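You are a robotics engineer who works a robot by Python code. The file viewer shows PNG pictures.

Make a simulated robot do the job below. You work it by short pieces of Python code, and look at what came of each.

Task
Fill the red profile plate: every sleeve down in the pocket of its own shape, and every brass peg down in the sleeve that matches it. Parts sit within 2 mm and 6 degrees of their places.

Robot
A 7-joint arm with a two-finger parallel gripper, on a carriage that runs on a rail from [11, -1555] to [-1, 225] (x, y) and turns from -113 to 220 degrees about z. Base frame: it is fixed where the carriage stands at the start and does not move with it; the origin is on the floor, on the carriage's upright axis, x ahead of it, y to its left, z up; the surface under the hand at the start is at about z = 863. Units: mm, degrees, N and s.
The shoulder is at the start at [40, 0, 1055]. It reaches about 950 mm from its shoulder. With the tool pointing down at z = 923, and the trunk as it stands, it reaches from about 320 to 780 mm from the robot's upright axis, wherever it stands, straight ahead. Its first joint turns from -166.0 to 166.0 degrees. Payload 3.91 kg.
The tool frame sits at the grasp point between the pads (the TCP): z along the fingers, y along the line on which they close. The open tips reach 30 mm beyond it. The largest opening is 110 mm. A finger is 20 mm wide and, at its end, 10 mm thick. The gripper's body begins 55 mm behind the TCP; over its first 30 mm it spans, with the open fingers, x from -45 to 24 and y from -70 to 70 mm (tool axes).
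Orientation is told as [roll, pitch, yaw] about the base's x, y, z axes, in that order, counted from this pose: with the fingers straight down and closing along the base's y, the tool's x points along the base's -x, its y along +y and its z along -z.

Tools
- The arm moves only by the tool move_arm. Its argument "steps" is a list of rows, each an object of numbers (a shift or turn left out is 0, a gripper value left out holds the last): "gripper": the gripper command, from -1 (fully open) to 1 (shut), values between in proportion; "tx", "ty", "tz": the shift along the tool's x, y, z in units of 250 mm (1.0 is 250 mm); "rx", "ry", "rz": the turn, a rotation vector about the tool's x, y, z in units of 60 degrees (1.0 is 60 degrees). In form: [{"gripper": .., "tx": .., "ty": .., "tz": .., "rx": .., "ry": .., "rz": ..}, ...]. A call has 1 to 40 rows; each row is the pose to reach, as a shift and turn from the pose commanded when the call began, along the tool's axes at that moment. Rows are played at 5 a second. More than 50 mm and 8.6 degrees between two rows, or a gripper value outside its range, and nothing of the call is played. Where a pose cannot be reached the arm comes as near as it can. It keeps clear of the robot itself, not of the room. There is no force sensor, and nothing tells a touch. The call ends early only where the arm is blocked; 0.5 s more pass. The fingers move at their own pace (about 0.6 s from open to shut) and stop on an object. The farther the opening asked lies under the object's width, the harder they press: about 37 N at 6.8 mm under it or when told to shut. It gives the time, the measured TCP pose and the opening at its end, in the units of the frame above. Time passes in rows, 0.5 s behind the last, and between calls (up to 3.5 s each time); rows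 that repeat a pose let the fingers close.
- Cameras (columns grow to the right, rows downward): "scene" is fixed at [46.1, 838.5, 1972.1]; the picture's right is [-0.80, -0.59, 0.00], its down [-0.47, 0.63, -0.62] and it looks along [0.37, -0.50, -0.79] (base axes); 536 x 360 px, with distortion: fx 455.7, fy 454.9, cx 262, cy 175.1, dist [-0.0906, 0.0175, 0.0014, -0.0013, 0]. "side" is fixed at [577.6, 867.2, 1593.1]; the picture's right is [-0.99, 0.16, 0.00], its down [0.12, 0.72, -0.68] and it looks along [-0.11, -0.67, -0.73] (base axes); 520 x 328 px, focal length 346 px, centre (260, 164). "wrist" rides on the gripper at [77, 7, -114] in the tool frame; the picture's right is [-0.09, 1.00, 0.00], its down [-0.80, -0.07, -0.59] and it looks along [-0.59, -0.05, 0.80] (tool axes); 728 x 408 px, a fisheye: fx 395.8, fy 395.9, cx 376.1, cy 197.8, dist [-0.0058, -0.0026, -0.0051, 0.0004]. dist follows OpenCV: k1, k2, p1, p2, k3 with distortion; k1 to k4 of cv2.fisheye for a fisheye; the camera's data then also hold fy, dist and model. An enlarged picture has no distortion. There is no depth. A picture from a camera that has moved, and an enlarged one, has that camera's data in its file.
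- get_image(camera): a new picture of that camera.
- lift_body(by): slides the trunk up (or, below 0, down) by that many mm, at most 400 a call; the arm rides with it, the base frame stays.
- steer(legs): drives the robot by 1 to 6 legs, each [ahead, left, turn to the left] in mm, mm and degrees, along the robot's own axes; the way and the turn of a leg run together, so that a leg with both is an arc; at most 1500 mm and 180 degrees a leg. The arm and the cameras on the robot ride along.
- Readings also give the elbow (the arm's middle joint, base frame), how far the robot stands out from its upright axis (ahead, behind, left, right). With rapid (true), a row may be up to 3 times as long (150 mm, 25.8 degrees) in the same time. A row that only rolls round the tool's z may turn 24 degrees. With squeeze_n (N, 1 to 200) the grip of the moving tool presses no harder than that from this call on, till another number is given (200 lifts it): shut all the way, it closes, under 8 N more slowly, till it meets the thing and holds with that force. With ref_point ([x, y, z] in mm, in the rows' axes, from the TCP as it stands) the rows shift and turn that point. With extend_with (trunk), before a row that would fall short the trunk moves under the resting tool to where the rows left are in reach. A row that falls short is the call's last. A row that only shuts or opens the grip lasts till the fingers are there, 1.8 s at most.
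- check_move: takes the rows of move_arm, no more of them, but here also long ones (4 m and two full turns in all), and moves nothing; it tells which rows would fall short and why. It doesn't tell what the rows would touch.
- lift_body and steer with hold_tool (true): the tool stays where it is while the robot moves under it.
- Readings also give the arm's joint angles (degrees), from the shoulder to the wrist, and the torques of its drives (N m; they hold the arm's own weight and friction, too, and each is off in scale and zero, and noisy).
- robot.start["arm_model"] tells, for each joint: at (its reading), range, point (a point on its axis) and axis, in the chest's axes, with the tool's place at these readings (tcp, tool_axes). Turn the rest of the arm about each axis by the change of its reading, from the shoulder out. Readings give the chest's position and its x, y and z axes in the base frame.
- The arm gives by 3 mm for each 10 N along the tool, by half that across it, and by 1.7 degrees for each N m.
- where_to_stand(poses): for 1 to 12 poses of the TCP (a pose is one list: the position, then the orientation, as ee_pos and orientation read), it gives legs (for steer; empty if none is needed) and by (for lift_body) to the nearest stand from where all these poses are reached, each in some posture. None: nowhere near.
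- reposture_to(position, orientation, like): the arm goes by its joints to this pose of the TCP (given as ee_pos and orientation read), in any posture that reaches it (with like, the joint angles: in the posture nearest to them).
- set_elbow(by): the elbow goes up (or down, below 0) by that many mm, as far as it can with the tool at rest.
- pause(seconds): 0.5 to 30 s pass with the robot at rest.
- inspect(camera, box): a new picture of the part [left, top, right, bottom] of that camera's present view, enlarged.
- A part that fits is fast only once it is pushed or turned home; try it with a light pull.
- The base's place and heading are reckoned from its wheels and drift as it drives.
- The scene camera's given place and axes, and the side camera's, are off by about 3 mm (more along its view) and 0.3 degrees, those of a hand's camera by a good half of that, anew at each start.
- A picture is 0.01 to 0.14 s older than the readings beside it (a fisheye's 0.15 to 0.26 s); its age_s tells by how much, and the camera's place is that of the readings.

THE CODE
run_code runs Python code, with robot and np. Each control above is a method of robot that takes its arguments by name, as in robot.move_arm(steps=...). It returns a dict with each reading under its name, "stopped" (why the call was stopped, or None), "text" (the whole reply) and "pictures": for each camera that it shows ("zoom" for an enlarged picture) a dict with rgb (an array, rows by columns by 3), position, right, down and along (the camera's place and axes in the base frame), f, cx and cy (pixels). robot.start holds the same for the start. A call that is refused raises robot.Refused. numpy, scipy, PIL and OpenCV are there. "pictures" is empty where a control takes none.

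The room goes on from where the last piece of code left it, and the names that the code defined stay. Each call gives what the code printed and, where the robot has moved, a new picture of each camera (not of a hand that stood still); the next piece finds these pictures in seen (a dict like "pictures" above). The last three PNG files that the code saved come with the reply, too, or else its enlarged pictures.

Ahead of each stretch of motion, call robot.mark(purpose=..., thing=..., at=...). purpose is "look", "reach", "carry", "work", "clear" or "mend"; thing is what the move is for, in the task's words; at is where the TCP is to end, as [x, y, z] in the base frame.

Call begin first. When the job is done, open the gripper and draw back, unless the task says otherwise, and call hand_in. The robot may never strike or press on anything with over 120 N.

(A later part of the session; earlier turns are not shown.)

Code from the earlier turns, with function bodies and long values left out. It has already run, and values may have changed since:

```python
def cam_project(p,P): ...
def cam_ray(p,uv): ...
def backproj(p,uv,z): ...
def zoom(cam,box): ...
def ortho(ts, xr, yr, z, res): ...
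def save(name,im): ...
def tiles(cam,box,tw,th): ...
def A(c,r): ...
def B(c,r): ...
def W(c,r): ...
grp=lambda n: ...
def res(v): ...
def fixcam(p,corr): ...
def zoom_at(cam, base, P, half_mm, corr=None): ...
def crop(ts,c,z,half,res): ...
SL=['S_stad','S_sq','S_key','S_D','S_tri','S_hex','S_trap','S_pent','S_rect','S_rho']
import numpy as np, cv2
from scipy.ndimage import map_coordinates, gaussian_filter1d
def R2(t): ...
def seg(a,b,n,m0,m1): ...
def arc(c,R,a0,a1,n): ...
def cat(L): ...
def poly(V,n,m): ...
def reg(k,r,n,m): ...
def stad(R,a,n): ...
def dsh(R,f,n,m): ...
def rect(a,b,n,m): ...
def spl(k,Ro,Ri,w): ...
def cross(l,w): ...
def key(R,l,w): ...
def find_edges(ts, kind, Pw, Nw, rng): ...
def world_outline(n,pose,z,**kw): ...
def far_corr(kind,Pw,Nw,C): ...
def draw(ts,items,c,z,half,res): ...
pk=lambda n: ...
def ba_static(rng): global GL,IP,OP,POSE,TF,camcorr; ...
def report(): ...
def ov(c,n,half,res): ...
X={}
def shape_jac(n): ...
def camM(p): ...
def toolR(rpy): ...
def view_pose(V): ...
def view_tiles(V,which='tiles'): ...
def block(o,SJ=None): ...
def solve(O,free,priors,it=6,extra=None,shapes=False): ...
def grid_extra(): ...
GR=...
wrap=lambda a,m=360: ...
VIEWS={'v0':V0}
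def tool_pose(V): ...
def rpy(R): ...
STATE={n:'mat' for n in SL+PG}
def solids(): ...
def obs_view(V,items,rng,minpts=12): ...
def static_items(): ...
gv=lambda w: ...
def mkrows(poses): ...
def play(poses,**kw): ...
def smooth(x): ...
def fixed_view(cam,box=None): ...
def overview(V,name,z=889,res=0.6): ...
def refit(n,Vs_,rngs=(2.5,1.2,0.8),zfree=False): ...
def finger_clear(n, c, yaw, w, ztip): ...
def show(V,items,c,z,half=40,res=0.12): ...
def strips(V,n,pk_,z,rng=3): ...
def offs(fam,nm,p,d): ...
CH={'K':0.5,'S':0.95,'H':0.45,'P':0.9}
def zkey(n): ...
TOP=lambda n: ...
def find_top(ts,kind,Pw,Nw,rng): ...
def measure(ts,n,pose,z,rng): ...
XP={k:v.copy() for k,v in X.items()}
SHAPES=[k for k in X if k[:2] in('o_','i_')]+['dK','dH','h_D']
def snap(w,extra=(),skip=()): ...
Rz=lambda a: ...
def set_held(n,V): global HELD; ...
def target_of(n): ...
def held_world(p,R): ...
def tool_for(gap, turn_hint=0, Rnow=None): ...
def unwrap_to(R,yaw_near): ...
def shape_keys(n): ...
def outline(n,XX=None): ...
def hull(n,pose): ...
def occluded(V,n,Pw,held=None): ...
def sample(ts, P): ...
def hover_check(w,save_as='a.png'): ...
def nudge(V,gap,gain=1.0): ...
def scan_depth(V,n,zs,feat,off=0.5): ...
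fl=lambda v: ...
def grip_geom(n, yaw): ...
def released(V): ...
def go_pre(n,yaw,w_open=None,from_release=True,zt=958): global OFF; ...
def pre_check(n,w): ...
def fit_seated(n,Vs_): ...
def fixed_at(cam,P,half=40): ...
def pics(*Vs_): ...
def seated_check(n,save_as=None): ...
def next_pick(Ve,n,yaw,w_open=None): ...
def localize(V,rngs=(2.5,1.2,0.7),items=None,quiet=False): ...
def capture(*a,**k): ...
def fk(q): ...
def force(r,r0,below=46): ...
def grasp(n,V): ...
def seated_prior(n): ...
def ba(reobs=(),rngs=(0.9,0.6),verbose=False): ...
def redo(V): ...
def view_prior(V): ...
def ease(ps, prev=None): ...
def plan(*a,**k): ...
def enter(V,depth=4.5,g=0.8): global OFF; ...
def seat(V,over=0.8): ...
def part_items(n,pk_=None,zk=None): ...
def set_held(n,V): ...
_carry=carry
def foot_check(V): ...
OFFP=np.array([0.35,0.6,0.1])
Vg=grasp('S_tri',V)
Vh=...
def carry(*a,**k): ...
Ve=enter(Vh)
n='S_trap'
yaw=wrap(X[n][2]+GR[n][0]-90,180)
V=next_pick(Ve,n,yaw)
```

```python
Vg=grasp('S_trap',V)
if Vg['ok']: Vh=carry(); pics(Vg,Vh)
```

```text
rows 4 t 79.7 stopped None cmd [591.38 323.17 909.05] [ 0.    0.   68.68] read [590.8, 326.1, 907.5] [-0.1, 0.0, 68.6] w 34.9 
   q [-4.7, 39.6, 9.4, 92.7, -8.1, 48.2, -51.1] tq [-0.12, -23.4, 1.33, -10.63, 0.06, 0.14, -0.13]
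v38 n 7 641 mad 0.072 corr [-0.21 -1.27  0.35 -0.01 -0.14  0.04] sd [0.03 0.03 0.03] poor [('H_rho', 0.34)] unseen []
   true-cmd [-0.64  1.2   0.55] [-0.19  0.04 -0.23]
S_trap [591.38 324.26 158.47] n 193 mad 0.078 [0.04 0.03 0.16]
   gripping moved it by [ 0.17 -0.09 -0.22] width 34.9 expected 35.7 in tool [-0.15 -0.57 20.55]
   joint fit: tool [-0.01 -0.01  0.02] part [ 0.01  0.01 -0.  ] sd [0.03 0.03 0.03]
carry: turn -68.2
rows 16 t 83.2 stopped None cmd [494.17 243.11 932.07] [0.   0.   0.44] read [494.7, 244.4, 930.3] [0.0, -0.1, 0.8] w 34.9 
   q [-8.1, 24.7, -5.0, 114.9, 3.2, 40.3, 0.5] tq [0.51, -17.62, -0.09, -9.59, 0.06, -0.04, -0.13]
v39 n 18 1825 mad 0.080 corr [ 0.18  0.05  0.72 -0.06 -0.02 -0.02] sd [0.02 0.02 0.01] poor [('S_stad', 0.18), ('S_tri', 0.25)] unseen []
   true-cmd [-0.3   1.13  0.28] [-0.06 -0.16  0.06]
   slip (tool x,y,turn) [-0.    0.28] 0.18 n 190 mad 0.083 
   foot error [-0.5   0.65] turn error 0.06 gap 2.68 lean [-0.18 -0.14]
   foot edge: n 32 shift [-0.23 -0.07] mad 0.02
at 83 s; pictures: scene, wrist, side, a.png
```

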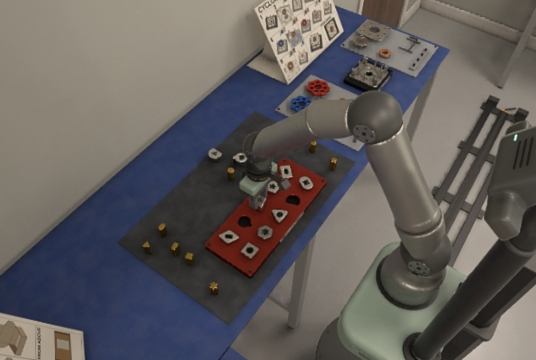

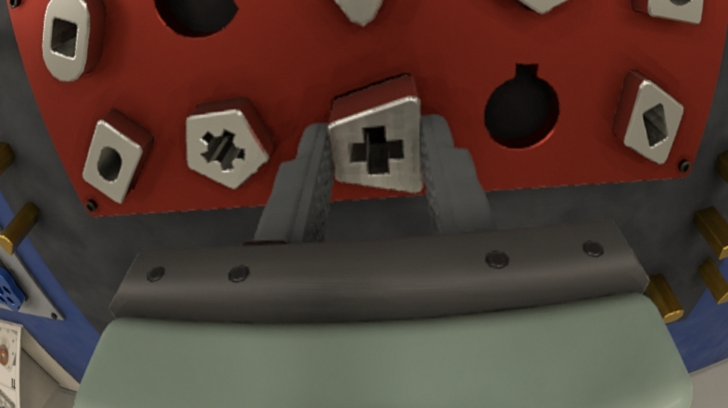

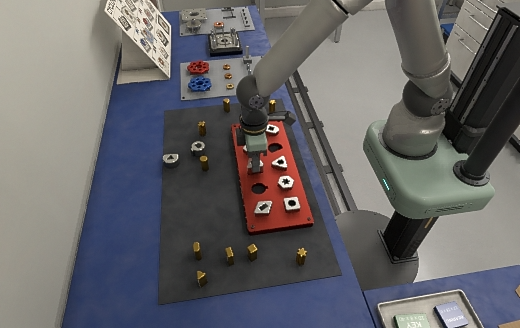

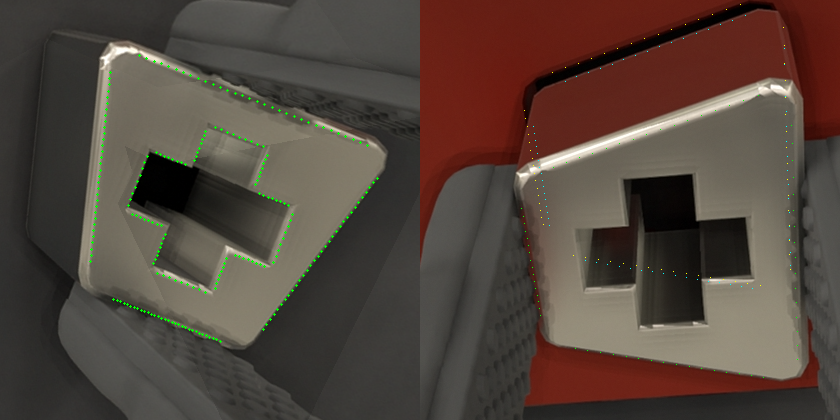

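```python
Vh['res']['err']=Vh['res']['err']+0.5*Vh['res']['slip'][:2]
def carry(*a,**k):
    V=_carry(*a,**k); foot_check(V); e=V['res']; e['eth']+=0.5*e['slip'][2]; e['err']=e['err']+0.9*e['slip'][:2]
    return V
Ve=enter(Vh); pics(Ve)
```

```text
correction [ 0.37 -0.82]
rows 5 t 84.5 stopped None cmd [494.55 242.29 925.  ] [0.   0.   0.44] read [495.6, 243.1, 922.7] [0.0, -0.1, 0.8] w 34.9 
   q [-7.9, 25.6, -5.0, 115.0, 3.3, 39.3, 0.3] tq [-0.31, -18.4, 0.05, -9.9, 0.04, 0.24, -0.1]
v40 n 14 1549 mad 0.089 corr [-1.09  0.51  0.72 -0.11  0.11 -0.01] sd [0.02 0.02 0.01] poor [('S_stad', 0.2), ('P_D', 0.18)] unseen []
   true-cmd [0.25 1.01 0.71] [-0.06 -0.22  0.07]
   slip (tool x,y,turn) [0.01 0.22] 0.06 n 183 mad 0.083 
   foot error [ 0.47 -0.3 ] turn error 0.07 gap -3.96 lean [-0.24 -0.14]
   force [ 1.09 -0.14 -2.61] in True
at 85 s; pictures: scene, wrist, side, a.png
```

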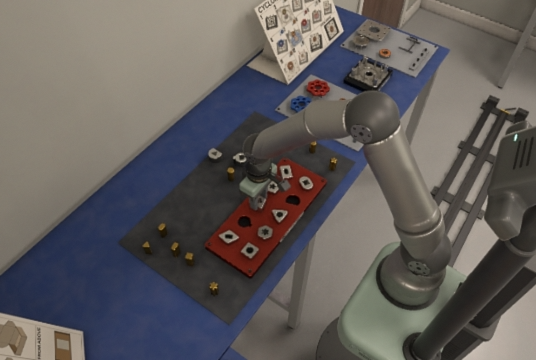

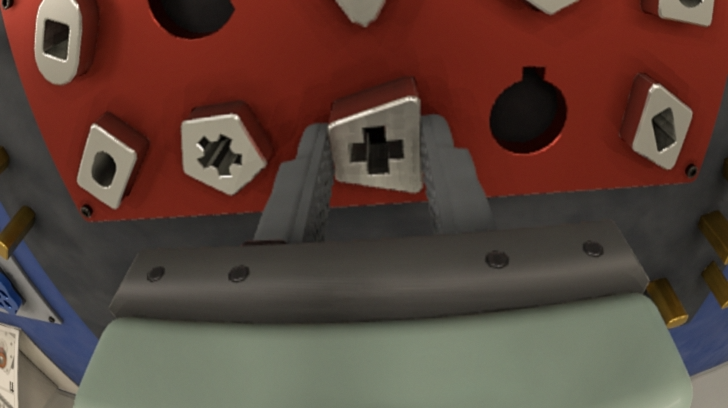

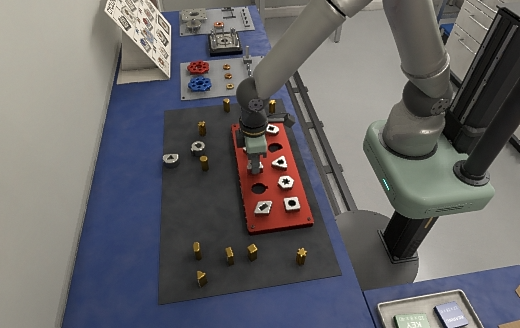

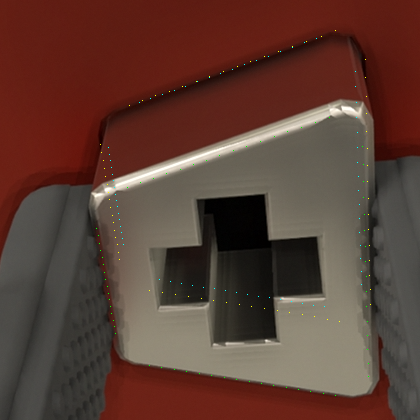

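```python
n='S_D'; yaw=wrap(X[n][2]+GR[n][0]-90,180)
V=next_pick(Ve,n,yaw)
```

```text
rows 3 t 85.3 stopped None cmd [494.56 242.42 916.77] [0.   0.   0.44] read [495.7, 244.2, 916.8] [0.0, -0.1, 0.8] w 34.9 
   q [-7.8, 26.4, -4.9, 115.1, 3.4, 38.4, 0.2] tq [-0.49, -18.19, -0.33, -9.26, 0.07, -0.09, -0.12]
   force at the floor [-0.09 -0.17 -0.12]
S_D yaw -3.7 width 33.6 clear (45.1, 'S_key')
rows 1 t 85.8 stopped None cmd [494.56 242.42 916.77] [0.   0.   0.44] read [494.7, 244.5, 913.8] [0.0, -0.1, 0.8] w 46.2 
   q [-7.8, 26.5, -4.9, 115.2, 3.4, 38.3, 0.2] tq [0.4, -18.51, -0.03, -8.62, 0.07, 0.0, -0.1]
rows 12 t 88.4 stopped None cmd [722.   171.56 927.05] [ 0.    0.   -3.68] read [722.6, 173.2, 926.8] [0.0, -0.1, -3.3] w 46.9 
   q [0.9, 56.5, -5.5, 56.0, 5.0, 67.6, -2.4] tq [0.05, -29.01, -0.08, -11.89, 0.09, -0.03, -0.11]
v41 n 2 198 mad 0.046 corr [-0.01  0.82  1.12 -0.17  0.09 -0.02] sd [0.08 0.07 0.21] poor [] unseen []
   true-cmd [0.95 1.59 2.57] [-0.2   0.05  0.16]
S_D [721.58 168.21 -93.88] n 227 mad 0.145 [0.04 0.03 0.28]
   part moved by [-0.14 -0.07 -0.21]
S_trap top z 897.82 +- 0.07 off [0.24 0.7 ] turn 0.14 n 422
at 88 s; pictures: scene, wrist, side, b.png
```

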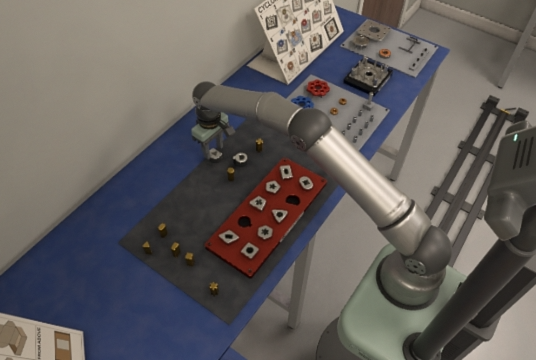

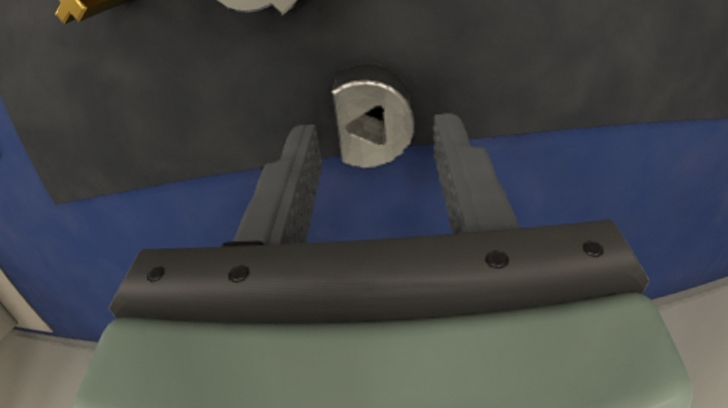

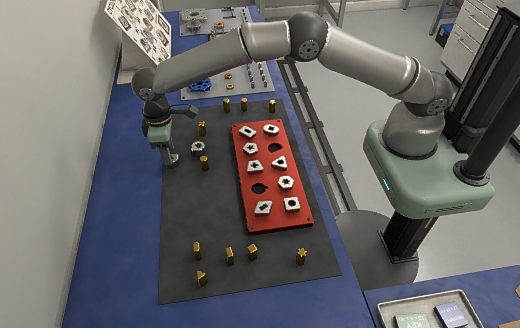

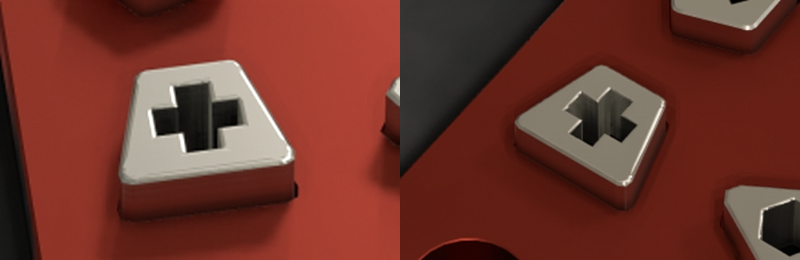

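```python
X['mat']=np.array([547.8,244.3,0.45]); X['o_mat']=np.array([200.,325.]); X['zM']=np.array([863.1]); CH['M']=0
_ol2=outline; _sk2=shape_keys
def shape_keys(n): return ['o_mat'] if n=='M_mat' else _sk2(n)
def outline(n,XX=None):
    if n=='M_mat':
        a,b=(XX or X)['o_mat']; V_=[(a,-b),(a,b),(-a,b),(-a,-b)]
        return cat([seg(V_[i],V_[(i+1)%4],(200,130)[i%2],4,4) for i in range(4)])
    return _ol2(n,XX)
_measure=measure
def measure(ts,n,pose,z,rng):
    if n!='M_mat': return _measure(ts,n,pose,z,rng)
    Pw,Nw=world_outline(n,pose,z); C=ts[0]['position']; st=0.05; t=np.arange(-rng-1.5,rng+1.5,st)
    near=np.linalg.norm(Pw-C,axis=1)<400; idx=np.where(near)[0]
    if len(idx)<5: return idx[:0],Pw[:0]
    Pw=Pw[idx];Nw=Nw[idx]
    S,which=sample(ts,Pw[:,None,:]+t[None,:,None]*Nw[:,None,:]); S=np.nan_to_num(S)
    face=S[:,:10].mean(1); out=S[:,-10:].mean(1)
    ok=(which>=0)&(np.abs(face[:,2]-face[:,0])<0.2*face[:,0])&(face[:,0]<110)&(out[:,2]>1.25*out[:,0])
    ok&=((C-Pw)*Nw).sum(1)<0       # only edges whose side is hidden
    g=gaussian_filter1d(S[...,2],5,axis=1,order=1); g[:,np.abs(t)>rng]=0; j=g.argmax(1); ar=np.arange(len(j))
    jj=np.clip(j[:,None]+np.arange(-10,11),0,len(t)-1); gw=np.maximum(g[ar[:,None],jj]-0.5*g[ar,j][:,None],0)+1e-9
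    d=(gw*t[jj]).sum(1)/gw.sum(1); ok&=np.abs(d)<rng-0.1
    return idx[ok],(Pw+Nw*d[:,None])[ok]
MAT=('M_mat','mat','zM')
for V_ in VIEWS.values():
    if V_.get('O'): V_['tiles']=V_['tiles']+[V_['base']]
use=[V_ for V_ in VIEWS.values() if V_.get('O') and V_['sd'][2]<0.06]
for rng in (4,2,1,0.8):
    O=sum([obs_view(V_,[MAT],rng) for V_ in use],[]); sd=solve(O,['mat','o_mat','zM'],{'zM':(863.1,0.2)},shapes=True)
print(X['mat'],X['o_mat'],X['zM'],sd); print([(o['V']['key'],len(o['i']),round(float(np.median(block(o)[0])),2)) for o in O])
XP['o_mat']=X['o_mat'].copy()
_static=static_items
_cap2=capture
def capture(*a,**k):
    V=_cap2(*a,**k); bb=view_tiles(V,'base')[0]; Pw,Nw=world_outline('M_mat',X['mat'],X['zM'][0]); uv=cam_project(bb,Pw)
    vis=(uv[:,0]>3)&(uv[:,0]<725)&(uv[:,1]>3)&(np.linalg.norm(Pw-bb['position'],axis=1)<400)&(((bb['position']-Pw)*Nw).sum(1)<0)
    if vis.sum()>12:
        vis[vis]=~occluded(V,'M_mat',Pw[vis],V.get('held'))
        if vis.sum()>12:
            V['items'].append(MAT); Q=Pw[vis]; Q=Q[np.argsort(np.linalg.norm(Q-bb['position'],axis=1))]
            for _ in range(4):
                if not len(Q): break
                z=zoom_at('wrist',bb,Q[0],55); Q=Q[np.abs(Q-Q[0]).max(1)>85]
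                if z is not None: V['tiles'].append(z)
    V['tiles'].append(V['base']); return V
for V_ in VIEWS.values():
    if V_.get('O'): V_['items']=V_['items']+[MAT]; V_['O']=V_['O']+obs_view(V_,[MAT],1.0)
SHAPES.append('o_mat')
sd=ba(reobs=[VIEWS[k] for k in list(VIEWS)[-14:] if VIEWS[k].get('O')],verbose=24); print(X['mat'],X['o_mat'],X['zM'])
save('a.png',np.zeros((8,8,3),np.uint8))
```

```text
[548.69 243.2    0.41] [200.04 325.18] [862.3] {'mat': array([0.02, 0.03, 0.  ]), 'o_mat': array([0.02, 0.05]), 'zM': array([0.04])}
[('v2', 101, -0.29), ('v3', 79, 0.02), ('v4', 41, 0.11), ('v6', 56, -0.08), ('v7', 55, -0.07), ('v8', 54, -0.07), ('v9', 55, -0.05), ('v10', 64, 0.04), ('v11', 54, 0.03), ('v12', 90, -0.03), ('v13', 85, -0.07), ('v16', 92, 0.04), ('v17', 90, 0.03), ('v18', 89, 0.04), ('v22', 43, -0.08), ('v23', 41, -0.04), ('v24', 104, 0.02), ('v25', 90, 0.01), ('v26', 88, -0.03), ('v27', 93, -0.01), ('v31', 56, -0.32), ('v32', 57, -0.27), ('v33', 33, 0.3), ('v34', 32, 0.55), ('v35', 103, 0.04), ('v36', 112, 0.13), ('v37', 65, 0.11), ('v38', 57, 0.27)]
v17 843 mad 0.028 [-0.25  1.11  4.88] [-0.18  0.09  0.18]
v18 855 mad 0.034 [0.75 0.76 0.15] [-0.21  0.14  0.18]
v19 665 mad 0.035 [-0.58  1.    1.56] [ 0.09 -0.1   0.23]
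v20 674 mad 0.036 [-0.22  0.9   1.09] [ 0.03 -0.17  0.15]
v21 464 mad 0.054 [1.11 0.66 1.  ] [-0.15  0.31  0.14]
v22 1266 mad 0.049 [-0.01  0.07  0.01] [-0.06 -0.18 -0.04]
v23 1223 mad 0.041 [0.16 0.34 1.65] [-0.1  -0.3   0.02]
v24 771 mad 0.055 [0.95 0.32 1.82] [ 0.12  0.35 -0.03]
v25 407 mad 0.088 [0.16 0.17 0.26] [ 0.06  0.18 -0.07]
v26 1465 mad 0.059 [0.03 0.02 0.04] [-0.08 -0.05  0.2 ]
v27 1307 mad 0.052 [0.03 0.28 3.02] [-0.12 -0.09 -0.09]
v29 898 mad 0.055 [-0.23  1.71  1.28] [ 0.04 -0.25  0.29]
v30 865 mad 0.055 [ 0.19  1.26 -0.52] [ 0.07 -0.23 -0.08]
v31 1402 mad 0.033 [0.18 1.07 1.24] [-0.03 -0.21 -0.37]
v32 1311 mad 0.035 [ 0.05  1.01 -0.51] [-0.03 -0.3   0.13]
v33 1098 mad 0.045 [-0.07  1.05  0.13] [0.14 0.32 0.13]
v34 1030 mad 0.042 [-0.2   1.01 -0.02] [0.   0.2  0.08]
v35 1348 mad 0.039 [1.02 0.72 0.87] [-0.29  0.27 -0.09]
v36 1257 mad 0.042 [0.84 0.79 0.06] [-0.24  0.23 -0.04]
v37 1373 mad 0.062 [-0.46  1.12 -0.14] [-0.13  0.03 -0.18]
v38 889 mad 0.061 [-0.63  1.17  0.54] [-0.15  0.05 -0.22]
v39 1821 mad 0.039 [-0.26  1.18  0.28] [-0.06 -0.13  0.07]
v40 1549 mad 0.046 [0.29 1.07 0.72] [-0.06 -0.19  0.08]
v41 567 mad 0.075 [0.74 1.67 3.04] [-0.1  -0.11  0.18]
{'zS': 889.01, 'zP': 907.06, 'zS2': 897.1, 'zP2': 915.2, 'dK': 0.87, 'dH': 0.92, 'h_D': -1.84} {'S_stad': array([0.17, 0.16, 0.12]), 'S_sq': array([-0.29,  0.11, -0.01]), 'S_tri': array([-0.87, -0.28,  0.28]), 'S_hex': array([-0.28,  0.08, -0.  ]), 'S_trap': array([ 0.48, -0.31,  0.07]), 'S_pent': array([ 0.09,  0.29, -0.22]), 'S_rect': array([-0.06,  0.04, -0.06]), 'S_rho': array([-0.02,  0.09,  0.08])}
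[548.59 243.23   0.41] [199.91 325.08] [862.39]
at 88 s; pictures: a.png
```

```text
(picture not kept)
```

```python
V['res']['p']=tool_pose(V)[0]
_play=play
def play(poses,**kw):
    if len(poses)>8:
        c=robot.check_move(steps=mkrows(poses))['text']
        if 'every row is in reach' not in c: raise RuntimeError(c)
    return _play(poses,**kw)
Vg=grasp('S_D',V)
if Vg['ok']: Vh=carry(); pics(Vg,Vh)
```

```text
rows 4 t 90.1 stopped None cmd [721.69 171.4  909.01] [ 0.    0.   -3.68] read [723.1, 172.1, 908.1] [0.0, -0.1, -3.3] w 32.9 
   q [1.0, 57.6, -5.4, 57.0, 5.0, 65.5, -2.5] tq [0.37, -28.35, -0.34, -11.64, -0.02, 0.1, -0.12]
v42 n 3 335 mad 0.050 corr [ 0.41  0.7  -1.   -0.07  0.06  0.02] sd [0.04 0.05 0.06] poor [('P_cross', 0.19)] unseen []
   true-cmd [ 0.49  0.74 -0.2 ] [-0.15  0.02  0.14]
S_D [721.35 167.49 -94.59] n 192 mad 0.133 [0.03 0.04 0.33]
   gripping moved it by [-0.31 -0.8  -0.88] width 32.9 expected 33.6 in tool [ 0.53 -4.64 19.81]
   joint fit: tool [-0.05  0.03  0.1 ] part [0.01 0.03 0.07] sd [0.04 0.05 0.06]
carry: turn -154.9
rows 27 t 95.7 stopped None cmd [424.15 167.4  931.39] [   0.      0.   -158.55] read [424.8, 167.1, 930.5] [0.1, -0.1, -158.6] w 32.9 
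   q [-30.7, 22.4, -42.8, 127.5, 24.6, 38.2, 129.1] tq [-0.02, -13.57, -2.4, -8.41, 0.02, -0.05, -0.1]
v43 n 14 1418 mad 0.065 corr [ 0.55 -2.69  0.83  0.01  0.05  0.03] sd [0.02 0.02 0.02] poor [('S_stad', 0.19), ('S_tri', 0.39), ('K_D', 0.24), ('H_stad', 0.24), ('H_tri', 0.24), ('H_rect', 0.22)] unseen []
   true-cmd [ 0.83 -0.34  1.14] [ 0.08  0.05 -0.22]
   slip (tool x,y,turn) [-0.44 -0.18] 0.42 n 161 mad 0.159 
   foot error [ 0.59 -1.08] turn error -0.22 gap 3.53 lean [-0.11  0.18]
   foot edge: n 38 shift [0.23 0.07] mad 0.03
at 96 s; pictures: scene, wrist, side, a.png
```

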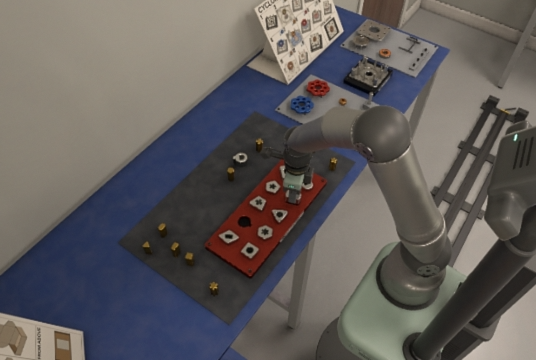

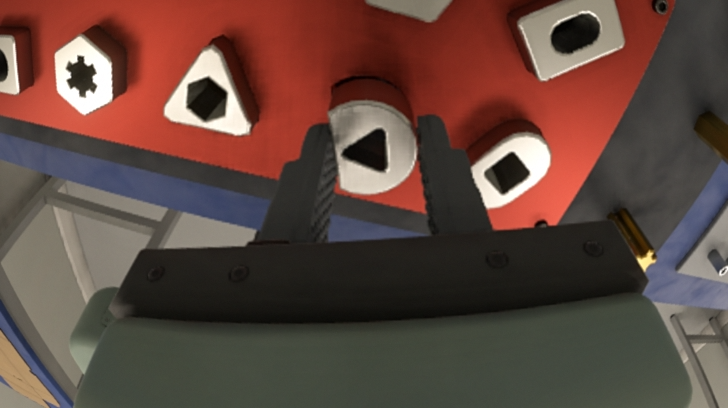

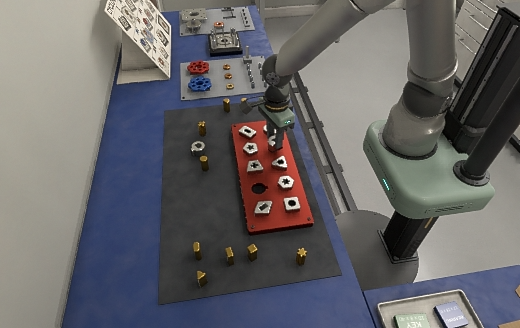

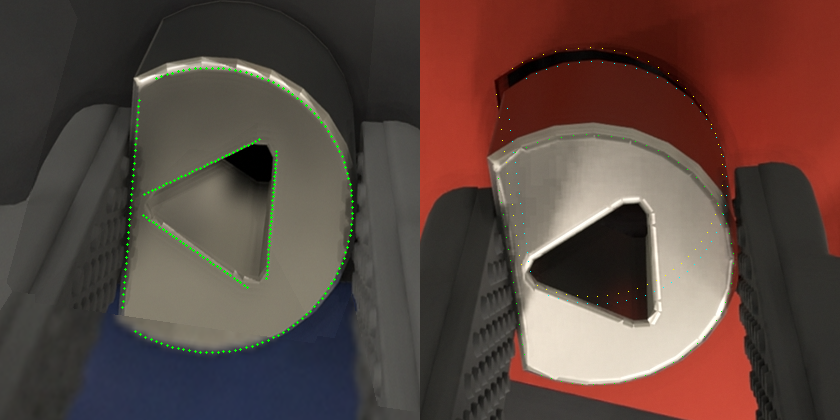

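```python
_ortho=ortho
def ortho(ts,xr,yr,z,res):
    ys=np.arange(yr[0],yr[1],res); xs=np.arange(xr[0],xr[1],res)
    Y,X_=np.meshgrid(ys,xs); P=np.stack([X_,Y,np.full_like(X_,z)],-1); acc=np.zeros(X_.shape+(3,),np.uint8); done=np.zeros(X_.shape,bool)
    for p in sorted(ts,key=lambda p:-min(p['f'],2400)):
        uv=cam_project(p,P).astype(np.float32); h,w_=p['rgb'].shape[:2]
        k=(np.minimum(np.minimum(uv[...,0],w_-1-uv[...,0]),np.minimum(uv[...,1],h-1-uv[...,1]))>1)&~done
        if k.any(): acc[k]=cv2.remap(p['rgb'],uv[...,0],uv[...,1],cv2.INTER_CUBIC)[k]; done|=k
    return acc
X['S_tri']=np.r_[X['K_tri'][:2],X['S_tri'][2]-0.28]
for k in ('v39','v40'): VIEWS[k]['items']=[it for it in VIEWS[k]['items'] if it[1]!='S_tri']
sd=ba(reobs=[VIEWS[k] for k in ('v39','v40','v42','v43')],rngs=(1.0,0.7,0.6),verbose=2)
print([(o['n'],len(o['i']),round(float(np.median(block(o)[0])),2),round(float(np.median(np.abs(block(o)[0]))),2)) for o in Vh['O']])
redo(Vh); foot_check(Vh)
p,R=tool_pose(Vh); top,foot,th,Rw=held_world(p,R); X['held']=np.r_[top[:2],th]; X['zheld']=np.array([top[2]])
save('a.png',np.hstack([show(Vh,part_items('S_D','held','zheld'),top,top[2],half=25,res=0.075),show(Vg,part_items('S_D','S_D_g','zS'),X['S_D_g'],889,half=25,res=0.075)]))
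save('b.png',np.hstack([show(Vh,part_items('S_tri'),X['S_tri'],897.1,half=28,res=0.085),show(Vh,[('K_D','K_D','zK')],X['K_D'],883.1,half=28,res=0.085)]))
```

```text
v42 530 mad 0.074 [ 0.43  0.77 -0.09] [-0.12 -0.01  0.15]
v43 1421 mad 0.056 [ 0.84 -0.32  1.15] [ 0.08  0.05 -0.22]
{'zS': 889.01, 'zP': 907.05, 'zS2': 897.09, 'zP2': 915.2, 'dK': 0.87, 'dH': 0.92, 'h_D': -1.86} {'S_stad': array([0.19, 0.17, 0.11]), 'S_sq': array([-0.29,  0.1 , -0.01]), 'S_tri': array([ 0.09, -0.04,  0.06]), 'S_hex': array([-0.28,  0.08, -0.  ]), 'S_trap': array([ 0.48, -0.31,  0.07]), 'S_pent': array([ 0.09,  0.28, -0.22]), 'S_rect': array([-0.05,  0.03, -0.07]), 'S_rho': array([-0.02,  0.09,  0.08])}
[('S_stad', 87, -0.12, 0.19), ('S_sq', 99, -0.0, 0.01), ('S_tri', 132, -0.1, 0.1), ('S_hex', 110, 0.02, 0.02), ('S_pent', 90, 0.05, 0.05), ('S_rect', 127, -0.08, 0.13), ('K_D', 32, -0.02, 0.21), ('H_stad', 75, -0.2, 0.25), ('H_sq', 88, 0.02, 0.03), ('H_tri', 96, -0.27, 0.27), ('H_hex', 98, -0.01, 0.02), ('H_rect', 95, -0.18, 0.21), ('K_plate', 164, 0.05, 0.05), ('M_mat', 128, -0.04, 0.05)]
true-cmd [ 0.84 -0.32  1.15] foot error [ 0.6  -1.06] turn error -0.22 gap 3.53
   foot edge: n 38 shift [0.24 0.06] mad 0.03
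at 96 s; pictures: a.png, b.png
```

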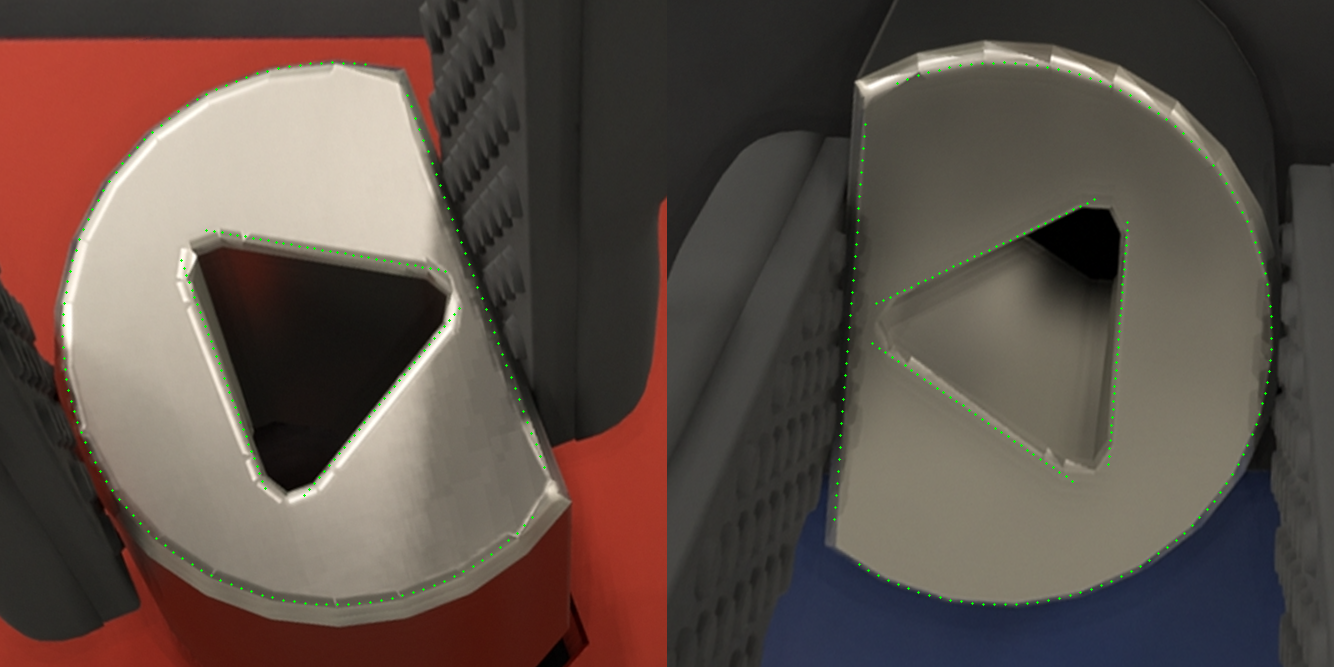

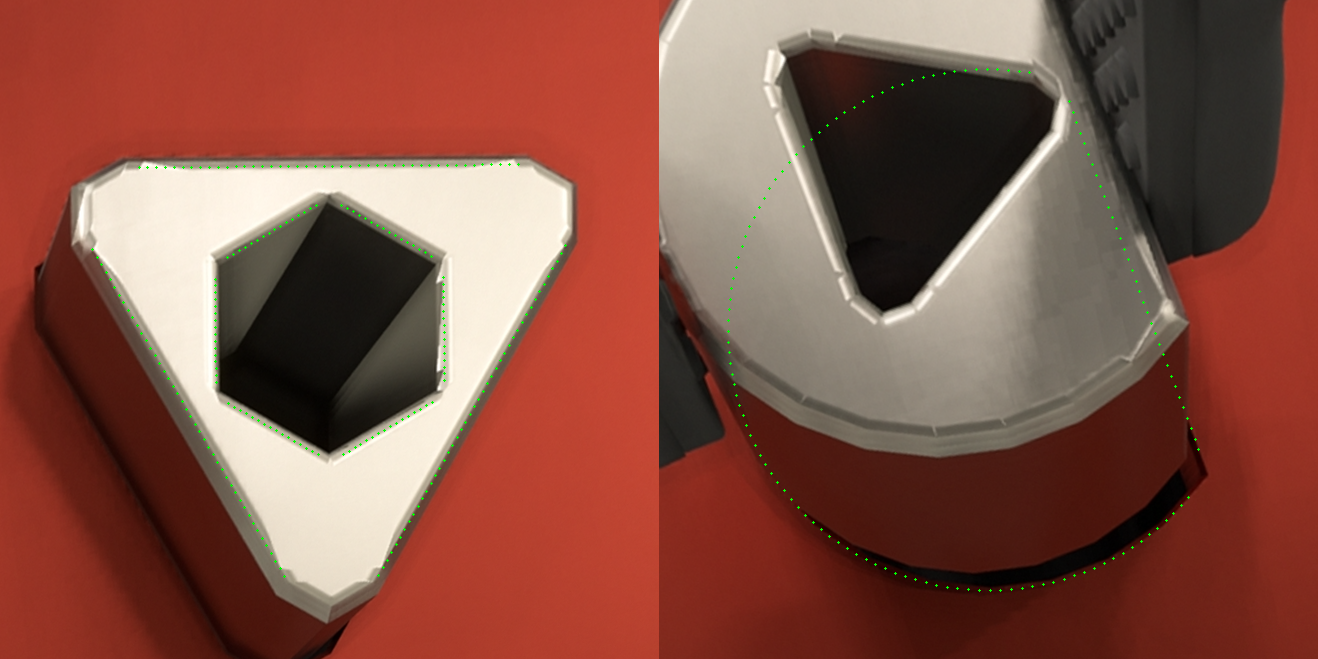

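```python
OFFP_std=OFFP.copy(); OFFP=np.array([0.8,-0.1,0.2])
Ve=enter(Vh); pics(Ve)
```

```text
correction [-0.59  1.01]
rows 5 t 97.0 stopped None cmd [423.56 168.42 923.93] [   0.      0.   -158.55] read [423.1, 169.7, 922.6] [0.3, -0.1, -158.7] w 32.9 
   q [-30.3, 23.3, -42.1, 127.8, 25.4, 37.3, 128.7] tq [-2.64, -14.87, -1.01, -8.46, 0.49, 0.28, -0.13]
v44 n 13 1221 mad 0.056 corr [ 1.04 -2.19  1.65  0.15  0.13  0.07] sd [0.02 0.02 0.02] poor [('S_stad', 0.21), ('K_D', 0.31), ('H_stad', 0.24), ('H_tri', 0.28), ('H_rect', 0.21)] unseen []
   true-cmd [1.1  0.02 0.59] [ 0.15 -0.12 -0.21]
   slip (tool x,y,turn) [-0.42 -0.25] 0.28 n 159 mad 0.130 
   foot error [0.17 0.2 ] turn error -0.21 gap -4.50 lean [0.01 0.31]
   force [-0.42 -3.62 -1.14] in True
at 97 s; pictures: scene, wrist, side, a.png
```

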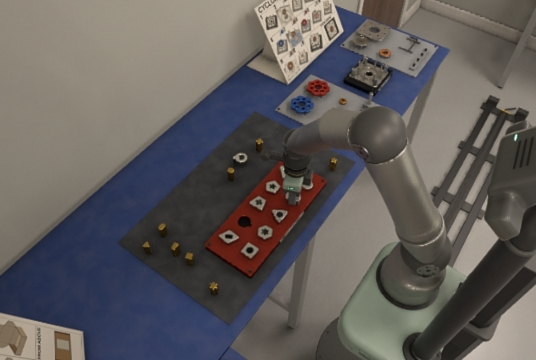

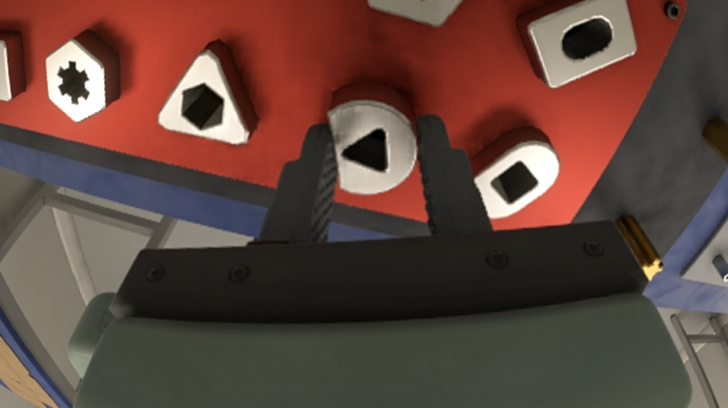

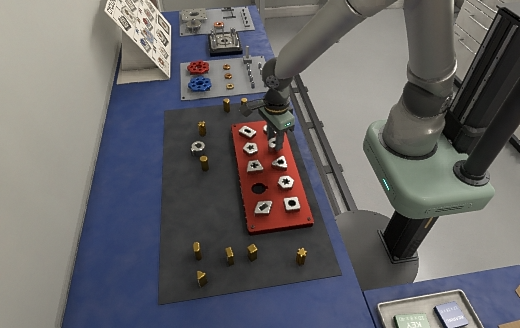

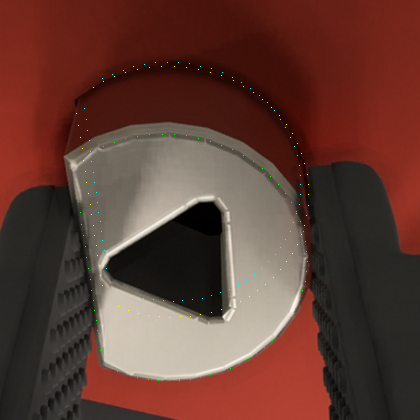

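```python
n='S_key'; yaw=X[n][2]-180
V=next_pick(Ve,n,yaw); OFFP=OFFP_std.copy()
```

```text
rows 3 t 98.0 stopped None cmd [423.41 167.78 916.01] [   0.      0.   -158.55] read [423.4, 168.8, 915.8] [0.1, 0.0, -158.6] w 32.9 
   q [-29.2, 24.2, -41.1, 128.0, 26.8, 36.4, 127.3] tq [0.01, -14.08, -1.44, -6.89, 0.24, -0.13, -0.14]
   force at the floor [-0.7  -0.98  4.11]
S_key yaw -146.1 width 37.6 clear (20.7, 'P_round')
rows 1 t 98.8 stopped None cmd [423.41 167.78 916.01] [   0.      0.   -158.55] read [424.0, 168.9, 914.6] [0.1, 0.0, -158.6] w 43.5 
   q [-29.0, 24.3, -40.9, 128.0, 27.0, 36.3, 127.1] tq [0.35, -15.01, -2.14, -7.82, 0.08, -0.06, -0.13]
rows 12 t 101.6 stopped None cmd [643.88 132.92 927.01] [   0.      0.   -146.11] read [643.8, 134.8, 926.0] [0.0, -0.2, -146.0] w 51.6 
   q [-13.1, 48.7, -33.8, 80.1, 28.8, 60.0, 119.9] tq [-0.34, -24.81, -3.82, -9.99, 0.16, -0.13, -0.12]
v45 n 9 868 mad 0.134 corr [ 1.45 -1.77  0.24  0.07  0.22  0.01] sd [0.03 0.05 0.04] poor [('S_trap', 0.46), ('P_round', 0.27), ('H_trap', 0.39)] unseen []
   true-cmd [0.4  0.7  0.32] [-0.15 -0.17 -0.12]
S_key [643.33 134.33  33.77] n 229 mad 0.044 [0.03 0.03 0.14]
   part moved by [-0.55  0.21 -0.12]
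S_D top z 897.30 +- 0.09 off [0.37 0.17] turn 0.33 n 415
at 102 s; pictures: scene, wrist, side, b.png
```

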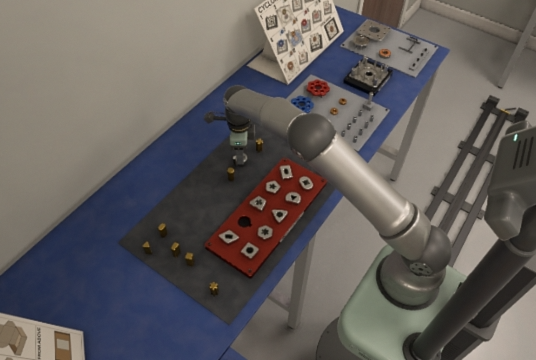

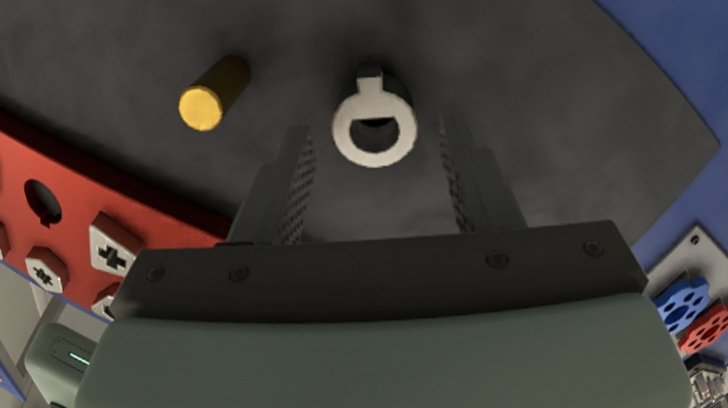

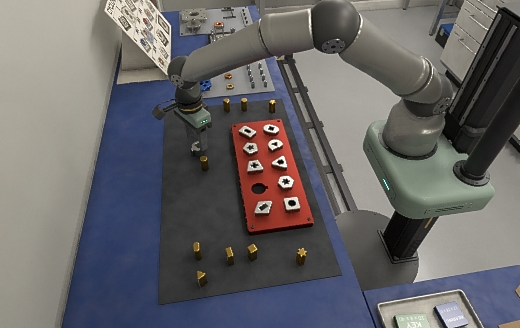

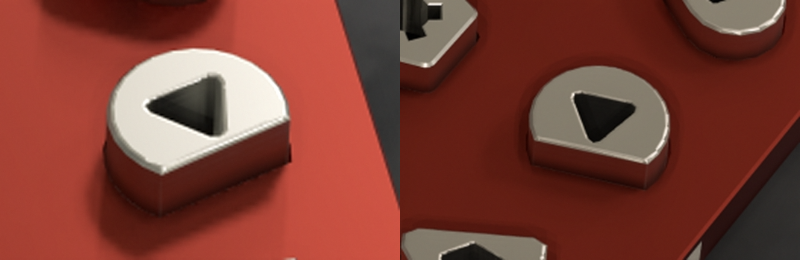

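```python
def released(V):
    n=HELD['n']; top,foot,th,_=held_world(V['res']['p'],V['res']['R']); c,tth,z,sym=target_of(n)
    X[n]=np.r_[c+np.clip(0.4*(foot[:2]-c),-.12,.12),th-(0.5*wrap(th-tth,360/sym) if sym else 0)]; STATE[n]='in'; XP.pop(n,None)
X['S_trap'][:2]=X['K_trap'][:2]
sd=ba(reobs=[V],rngs=(1.0,0.6),verbose=1); V['res']['p']=tool_pose(V)[0]
Vg=grasp('S_key',V)
if Vg['ok']: Vh=carry(); pics(Vg,Vh)
```

```text
v45 1096 mad 0.117 [0.72 0.44 0.35] [-0.2  -0.11 -0.12]
{'zS': 889.06, 'zP': 907.08, 'zS2': 897.1, 'zP2': 915.2, 'dK': 0.87, 'dH': 0.93, 'h_D': -1.85} {'S_stad': array([0.19, 0.19, 0.06]), 'S_sq': array([-0.29,  0.1 , -0.01]), 'S_D': array([ 0.17,  0.2 , -0.21]), 'S_tri': array([ 0.05, -0.08,  0.15]), 'S_hex': array([-0.29,  0.09, -0.01]), 'S_trap': array([-0.14, -0.1 , -0.62]), 'S_pent': array([ 0.08,  0.29, -0.22]), 'S_rect': array([-0.04,  0.03, -0.08]), 'S_rho': array([-0.02,  0.1 ,  0.1 ])}
rows 4 t 103.3 stopped None cmd [643.57 133.2  909.06] [   0.      0.   -146.11] read [644.6, 134.9, 907.3] [0.0, -0.2, -146.1] w 37.0 
   q [-12.8, 50.0, -33.1, 80.7, 29.5, 58.1, 119.5] tq [-0.36, -25.03, -4.17, -10.49, 0.1, 0.0, -0.07]
v46 n 8 809 mad 0.128 corr [ 1.75 -1.73  0.18  0.04  0.2  -0.1 ] sd [0.03 0.05 0.04] poor [('S_trap', 0.31), ('P_round', 0.18), ('H_trap', 0.28)] unseen ['S_tri']
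   true-cmd [0.57 1.11 0.02] [-0.07 -0.19 -0.17]
S_key [643.33 133.95  33.76] n 171 mad 0.041 [0.04 0.04 0.16]
   gripping moved it by [-0.49 -0.18 -0.13] width 37.0 expected 37.6 in tool [-0.8  -0.13 20.02]
   joint fit: tool [-0.    0.01 -0.01] part [0.   0.01 0.  ] sd [0.03 0.05 0.04]
carry: turn 146.4
rows 26 t 108.9 stopped None cmd [492.98 312.64 931.51] [0.   0.   0.33] read [492.3, 314.1, 930.2] [0.0, -0.2, 0.4] w 37.0 
   q [-15.0, 25.7, -3.1, 113.1, 2.1, 41.1, 10.2] tq [0.16, -19.09, 0.29, -9.18, 0.01, -0.05, -0.06]
v47 n 21 2124 mad 0.079 corr [ 0.36  1.49  0.72 -0.05  0.05 -0.43] sd [0.01 0.01 0.01] poor [('S_trap', 0.31), ('H_D', 0.42), ('H_tri', 0.2), ('H_trap', 0.19), ('M_mat', 0.39)] unseen []
   true-cmd [0.32 1.18 0.02] [-0.02 -0.08 -0.4 ]
   slip (tool x,y,turn) [ 0.01 -0.03] 0.0 n 202 mad 0.061 
   foot error [-0.12  0.61] turn error -0.40 gap 2.42 lean [ 0.12 -0.05]
   foot edge: n 19 shift [ 0.02 -0.01] mad 0.02
at 109 s; pictures: scene, wrist, side, a.png
```

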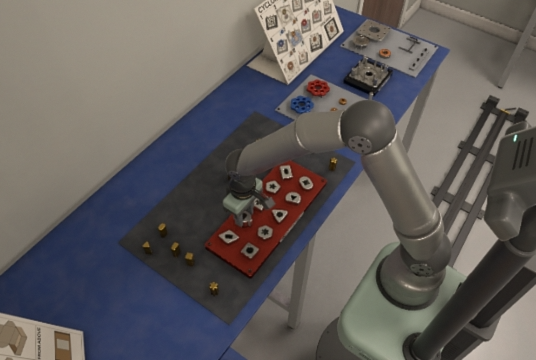

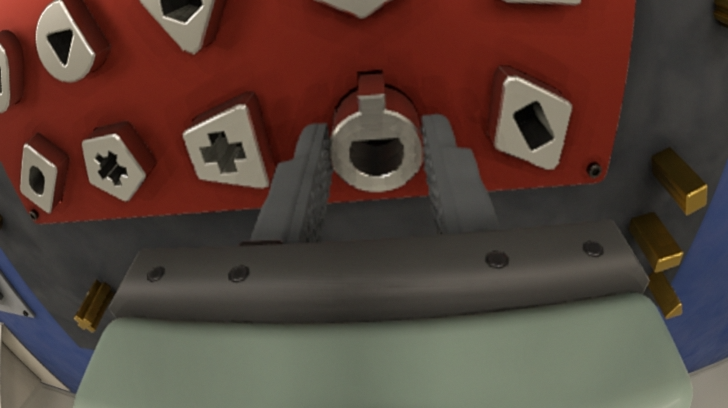

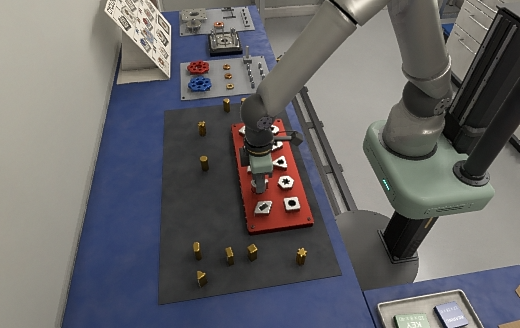

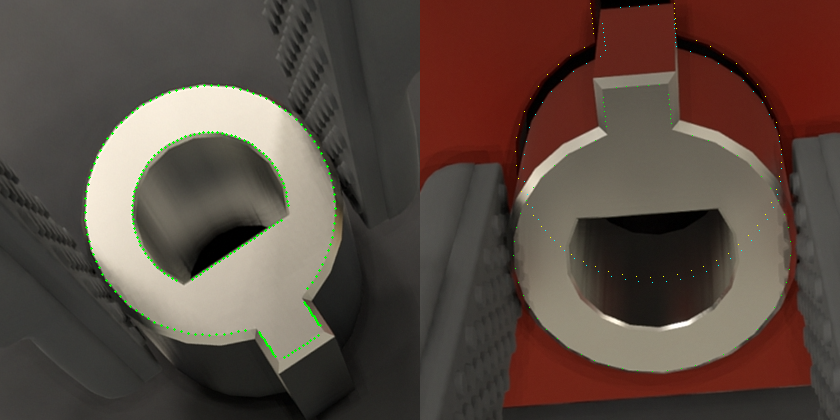

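```python
Vh['res']['eth']=-0.2; OFFP=np.array([0.3,0.9,0.1])
Ve=enter(Vh); pics(Ve)
```

```text
correction [ 0.14 -0.53]
rows 5 t 110.2 stopped None cmd [493.12 312.1  924.54] [0.   0.   0.33] read [492.8, 313.3, 924.0] [0.1, -0.2, 0.5] w 37.0 
   q [-14.8, 26.4, -3.0, 113.3, 2.1, 40.3, 10.0] tq [-0.46, -18.17, -0.29, -9.37, -0.07, 0.42, -0.07]
v48 n 20 1954 mad 0.072 corr [-0.59  1.25  1.15 -0.05 -0.15  0.05] sd [0.01 0.01 0.01] poor [('S_trap', 0.29), ('H_D', 0.44), ('H_tri', 0.2), ('H_trap', 0.21), ('M_mat', 0.46)] unseen []
   true-cmd [-0.3   0.84  1.2 ] [ 0.09 -0.19  0.1 ]
   slip (tool x,y,turn) [-0.04  0.01] 0.0 n 202 mad 0.045 
   foot error [-0.52 -0.17] turn error 0.10 gap -3.37 lean [ 0.   -0.16]
   force [ 1.56  0.74 -0.88] in True
at 110 s; pictures: scene, wrist, side, a.png
```

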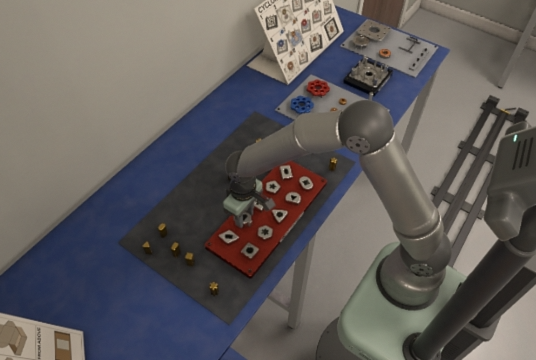

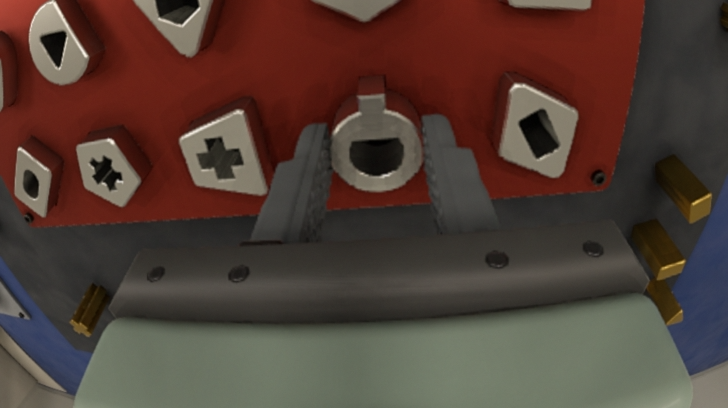

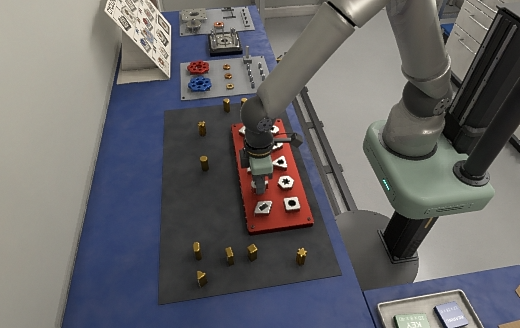

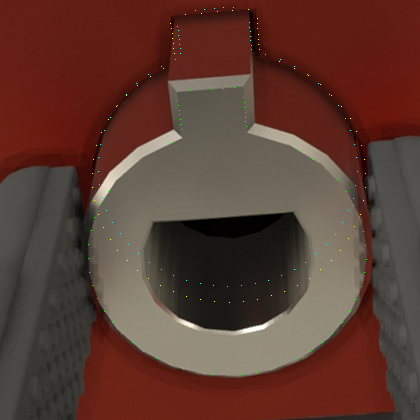

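```python
OFFP=np.array([0.3,0.75,0.1])
V=next_pick(Ve,'P_round',0.3)
sd=ba(reobs=[VIEWS[k] for k in list(VIEWS)[-5:]],rngs=(1.0,0.6),verbose=3); V['res']['p']=tool_pose(V)[0]
for n_ in SL:
    old=X[n_].copy(); vs=[V_ for V_ in VIEWS.values() if V_.get('O') and V_.get('state',{}).get(n_)=='in' and any(o['pk']==n_ for o in V_['O'])]
    if vs: fit_seated(n_,vs[-6:])
    X[n_]=old
```

```text
rows 3 t 111.1 stopped None cmd [493.5  312.3  916.21] [0.   0.   0.33] read [494.6, 313.4, 916.9] [0.0, -0.2, 0.5] w 37.0 
   q [-14.8, 27.2, -3.0, 113.4, 2.1, 39.3, 10.0] tq [0.35, -16.94, -0.48, -8.72, -0.01, 0.05, -0.19]
   force at the floor [0.17 0.49 3.15]
P_round yaw 0.3 width 19.4 clear (99, None)
rows 1 t 111.9 stopped None cmd [493.5  312.3  916.21] [0.   0.   0.33] read [493.4, 314.3, 915.1] [0.0, -0.2, 0.5] w 47.7 
   q [-14.8, 27.3, -3.0, 113.4, 2.1, 39.2, 10.0] tq [0.19, -18.75, -0.01, -8.91, 0.11, -0.04, -0.14]
rows 10 t 114.3 stopped None cmd [628.81 203.46 945.08] [0.  0.  0.3] read [629.8, 204.4, 944.3] [0.3, 0.3, 0.2] w 33.4 
   q [-1.8, 40.0, -4.1, 84.4, 3.4, 55.9, -3.5] tq [-0.6, -24.5, -0.32, -10.85, 0.01, -0.04, -0.11]
v49 n 2 204 mad 0.022 corr [-0.72  0.43  0.5  -0.1   0.    0.01] sd [0.1  0.13 0.15] poor [] unseen []
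   true-cmd [0.76 1.02 1.04] [ 0.1   0.29 -0.18]
P_round [628.73 204.98  -0.98] n 89 mad 0.067 [  0.03   0.04 100.  ]
   part moved by [-0.08  0.31 -0.  ]
S_key top z 897.14 +- 0.09 off [ 0.16 -0.19] turn 0.18 n 408
v47 2128 mad 0.058 [0.36 1.19 0.01] [-0.03 -0.05 -0.4 ]
v48 1958 mad 0.052 [-0.26  0.85  1.19] [ 0.09 -0.16  0.1 ]
v49 292 mad 0.041 [0.96 0.73 0.71] [ 0.08  0.27 -0.19]
{'zS': 889.06, 'zP': 907.08, 'zS2': 897.12, 'zP2': 915.2, 'dK': 0.87, 'dH': 0.93, 'h_D': -1.89} {'S_stad': array([0.19, 0.2 , 0.09]), 'S_sq': array([-0.28,  0.1 , -0.02]), 'S_key': array([-0.11, -0.06,  0.05]), 'S_D': array([0.33, 0.05, 1.04]), 'S_tri': array([ 0.1 , -0.05,  0.08]), 'S_hex': array([-0.28,  0.09, -0.01]), 'S_trap': array([0.4 , 0.07, 0.1 ]), 'S_pent': array([ 0.07,  0.29, -0.21]), 'S_rect': array([-0.06,  0.04, -0.08]), 'S_rho': array([-0.02,  0.06,  0.1 ])}
S_stad top z 897.21 +- 0.05 off [0.13 0.27] turn -0.07 n 1191
S_sq top z 897.10 +- 0.03 off [-0.27  0.11] turn -0.04 n 1081
S_D top z 896.71 +- 0.13 off [ 0.46 -0.3 ] turn 1.11 n 463
S_tri top z 897.09 +- 0.03 off [ 0.11 -0.05] turn 0.12 n 948
S_hex top z 897.11 +- 0.02 off [-0.28  0.11] turn -0.00 n 1131
S_trap top z 897.31 +- 0.02 off [0.3  0.13] turn 0.09 n 779
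S_pent top z 897.16 +- 0.02 off [0.04 0.31] turn -0.18 n 1200
S_rect top z 897.04 +- 0.03 off [-0.03 -0.05] turn -0.12 n 1340
S_rho top z 896.97 +- 0.03 off [0.04 0.14] turn 0.17 n 1311
at 114 s; pictures: scene, wrist, side, b.png
```

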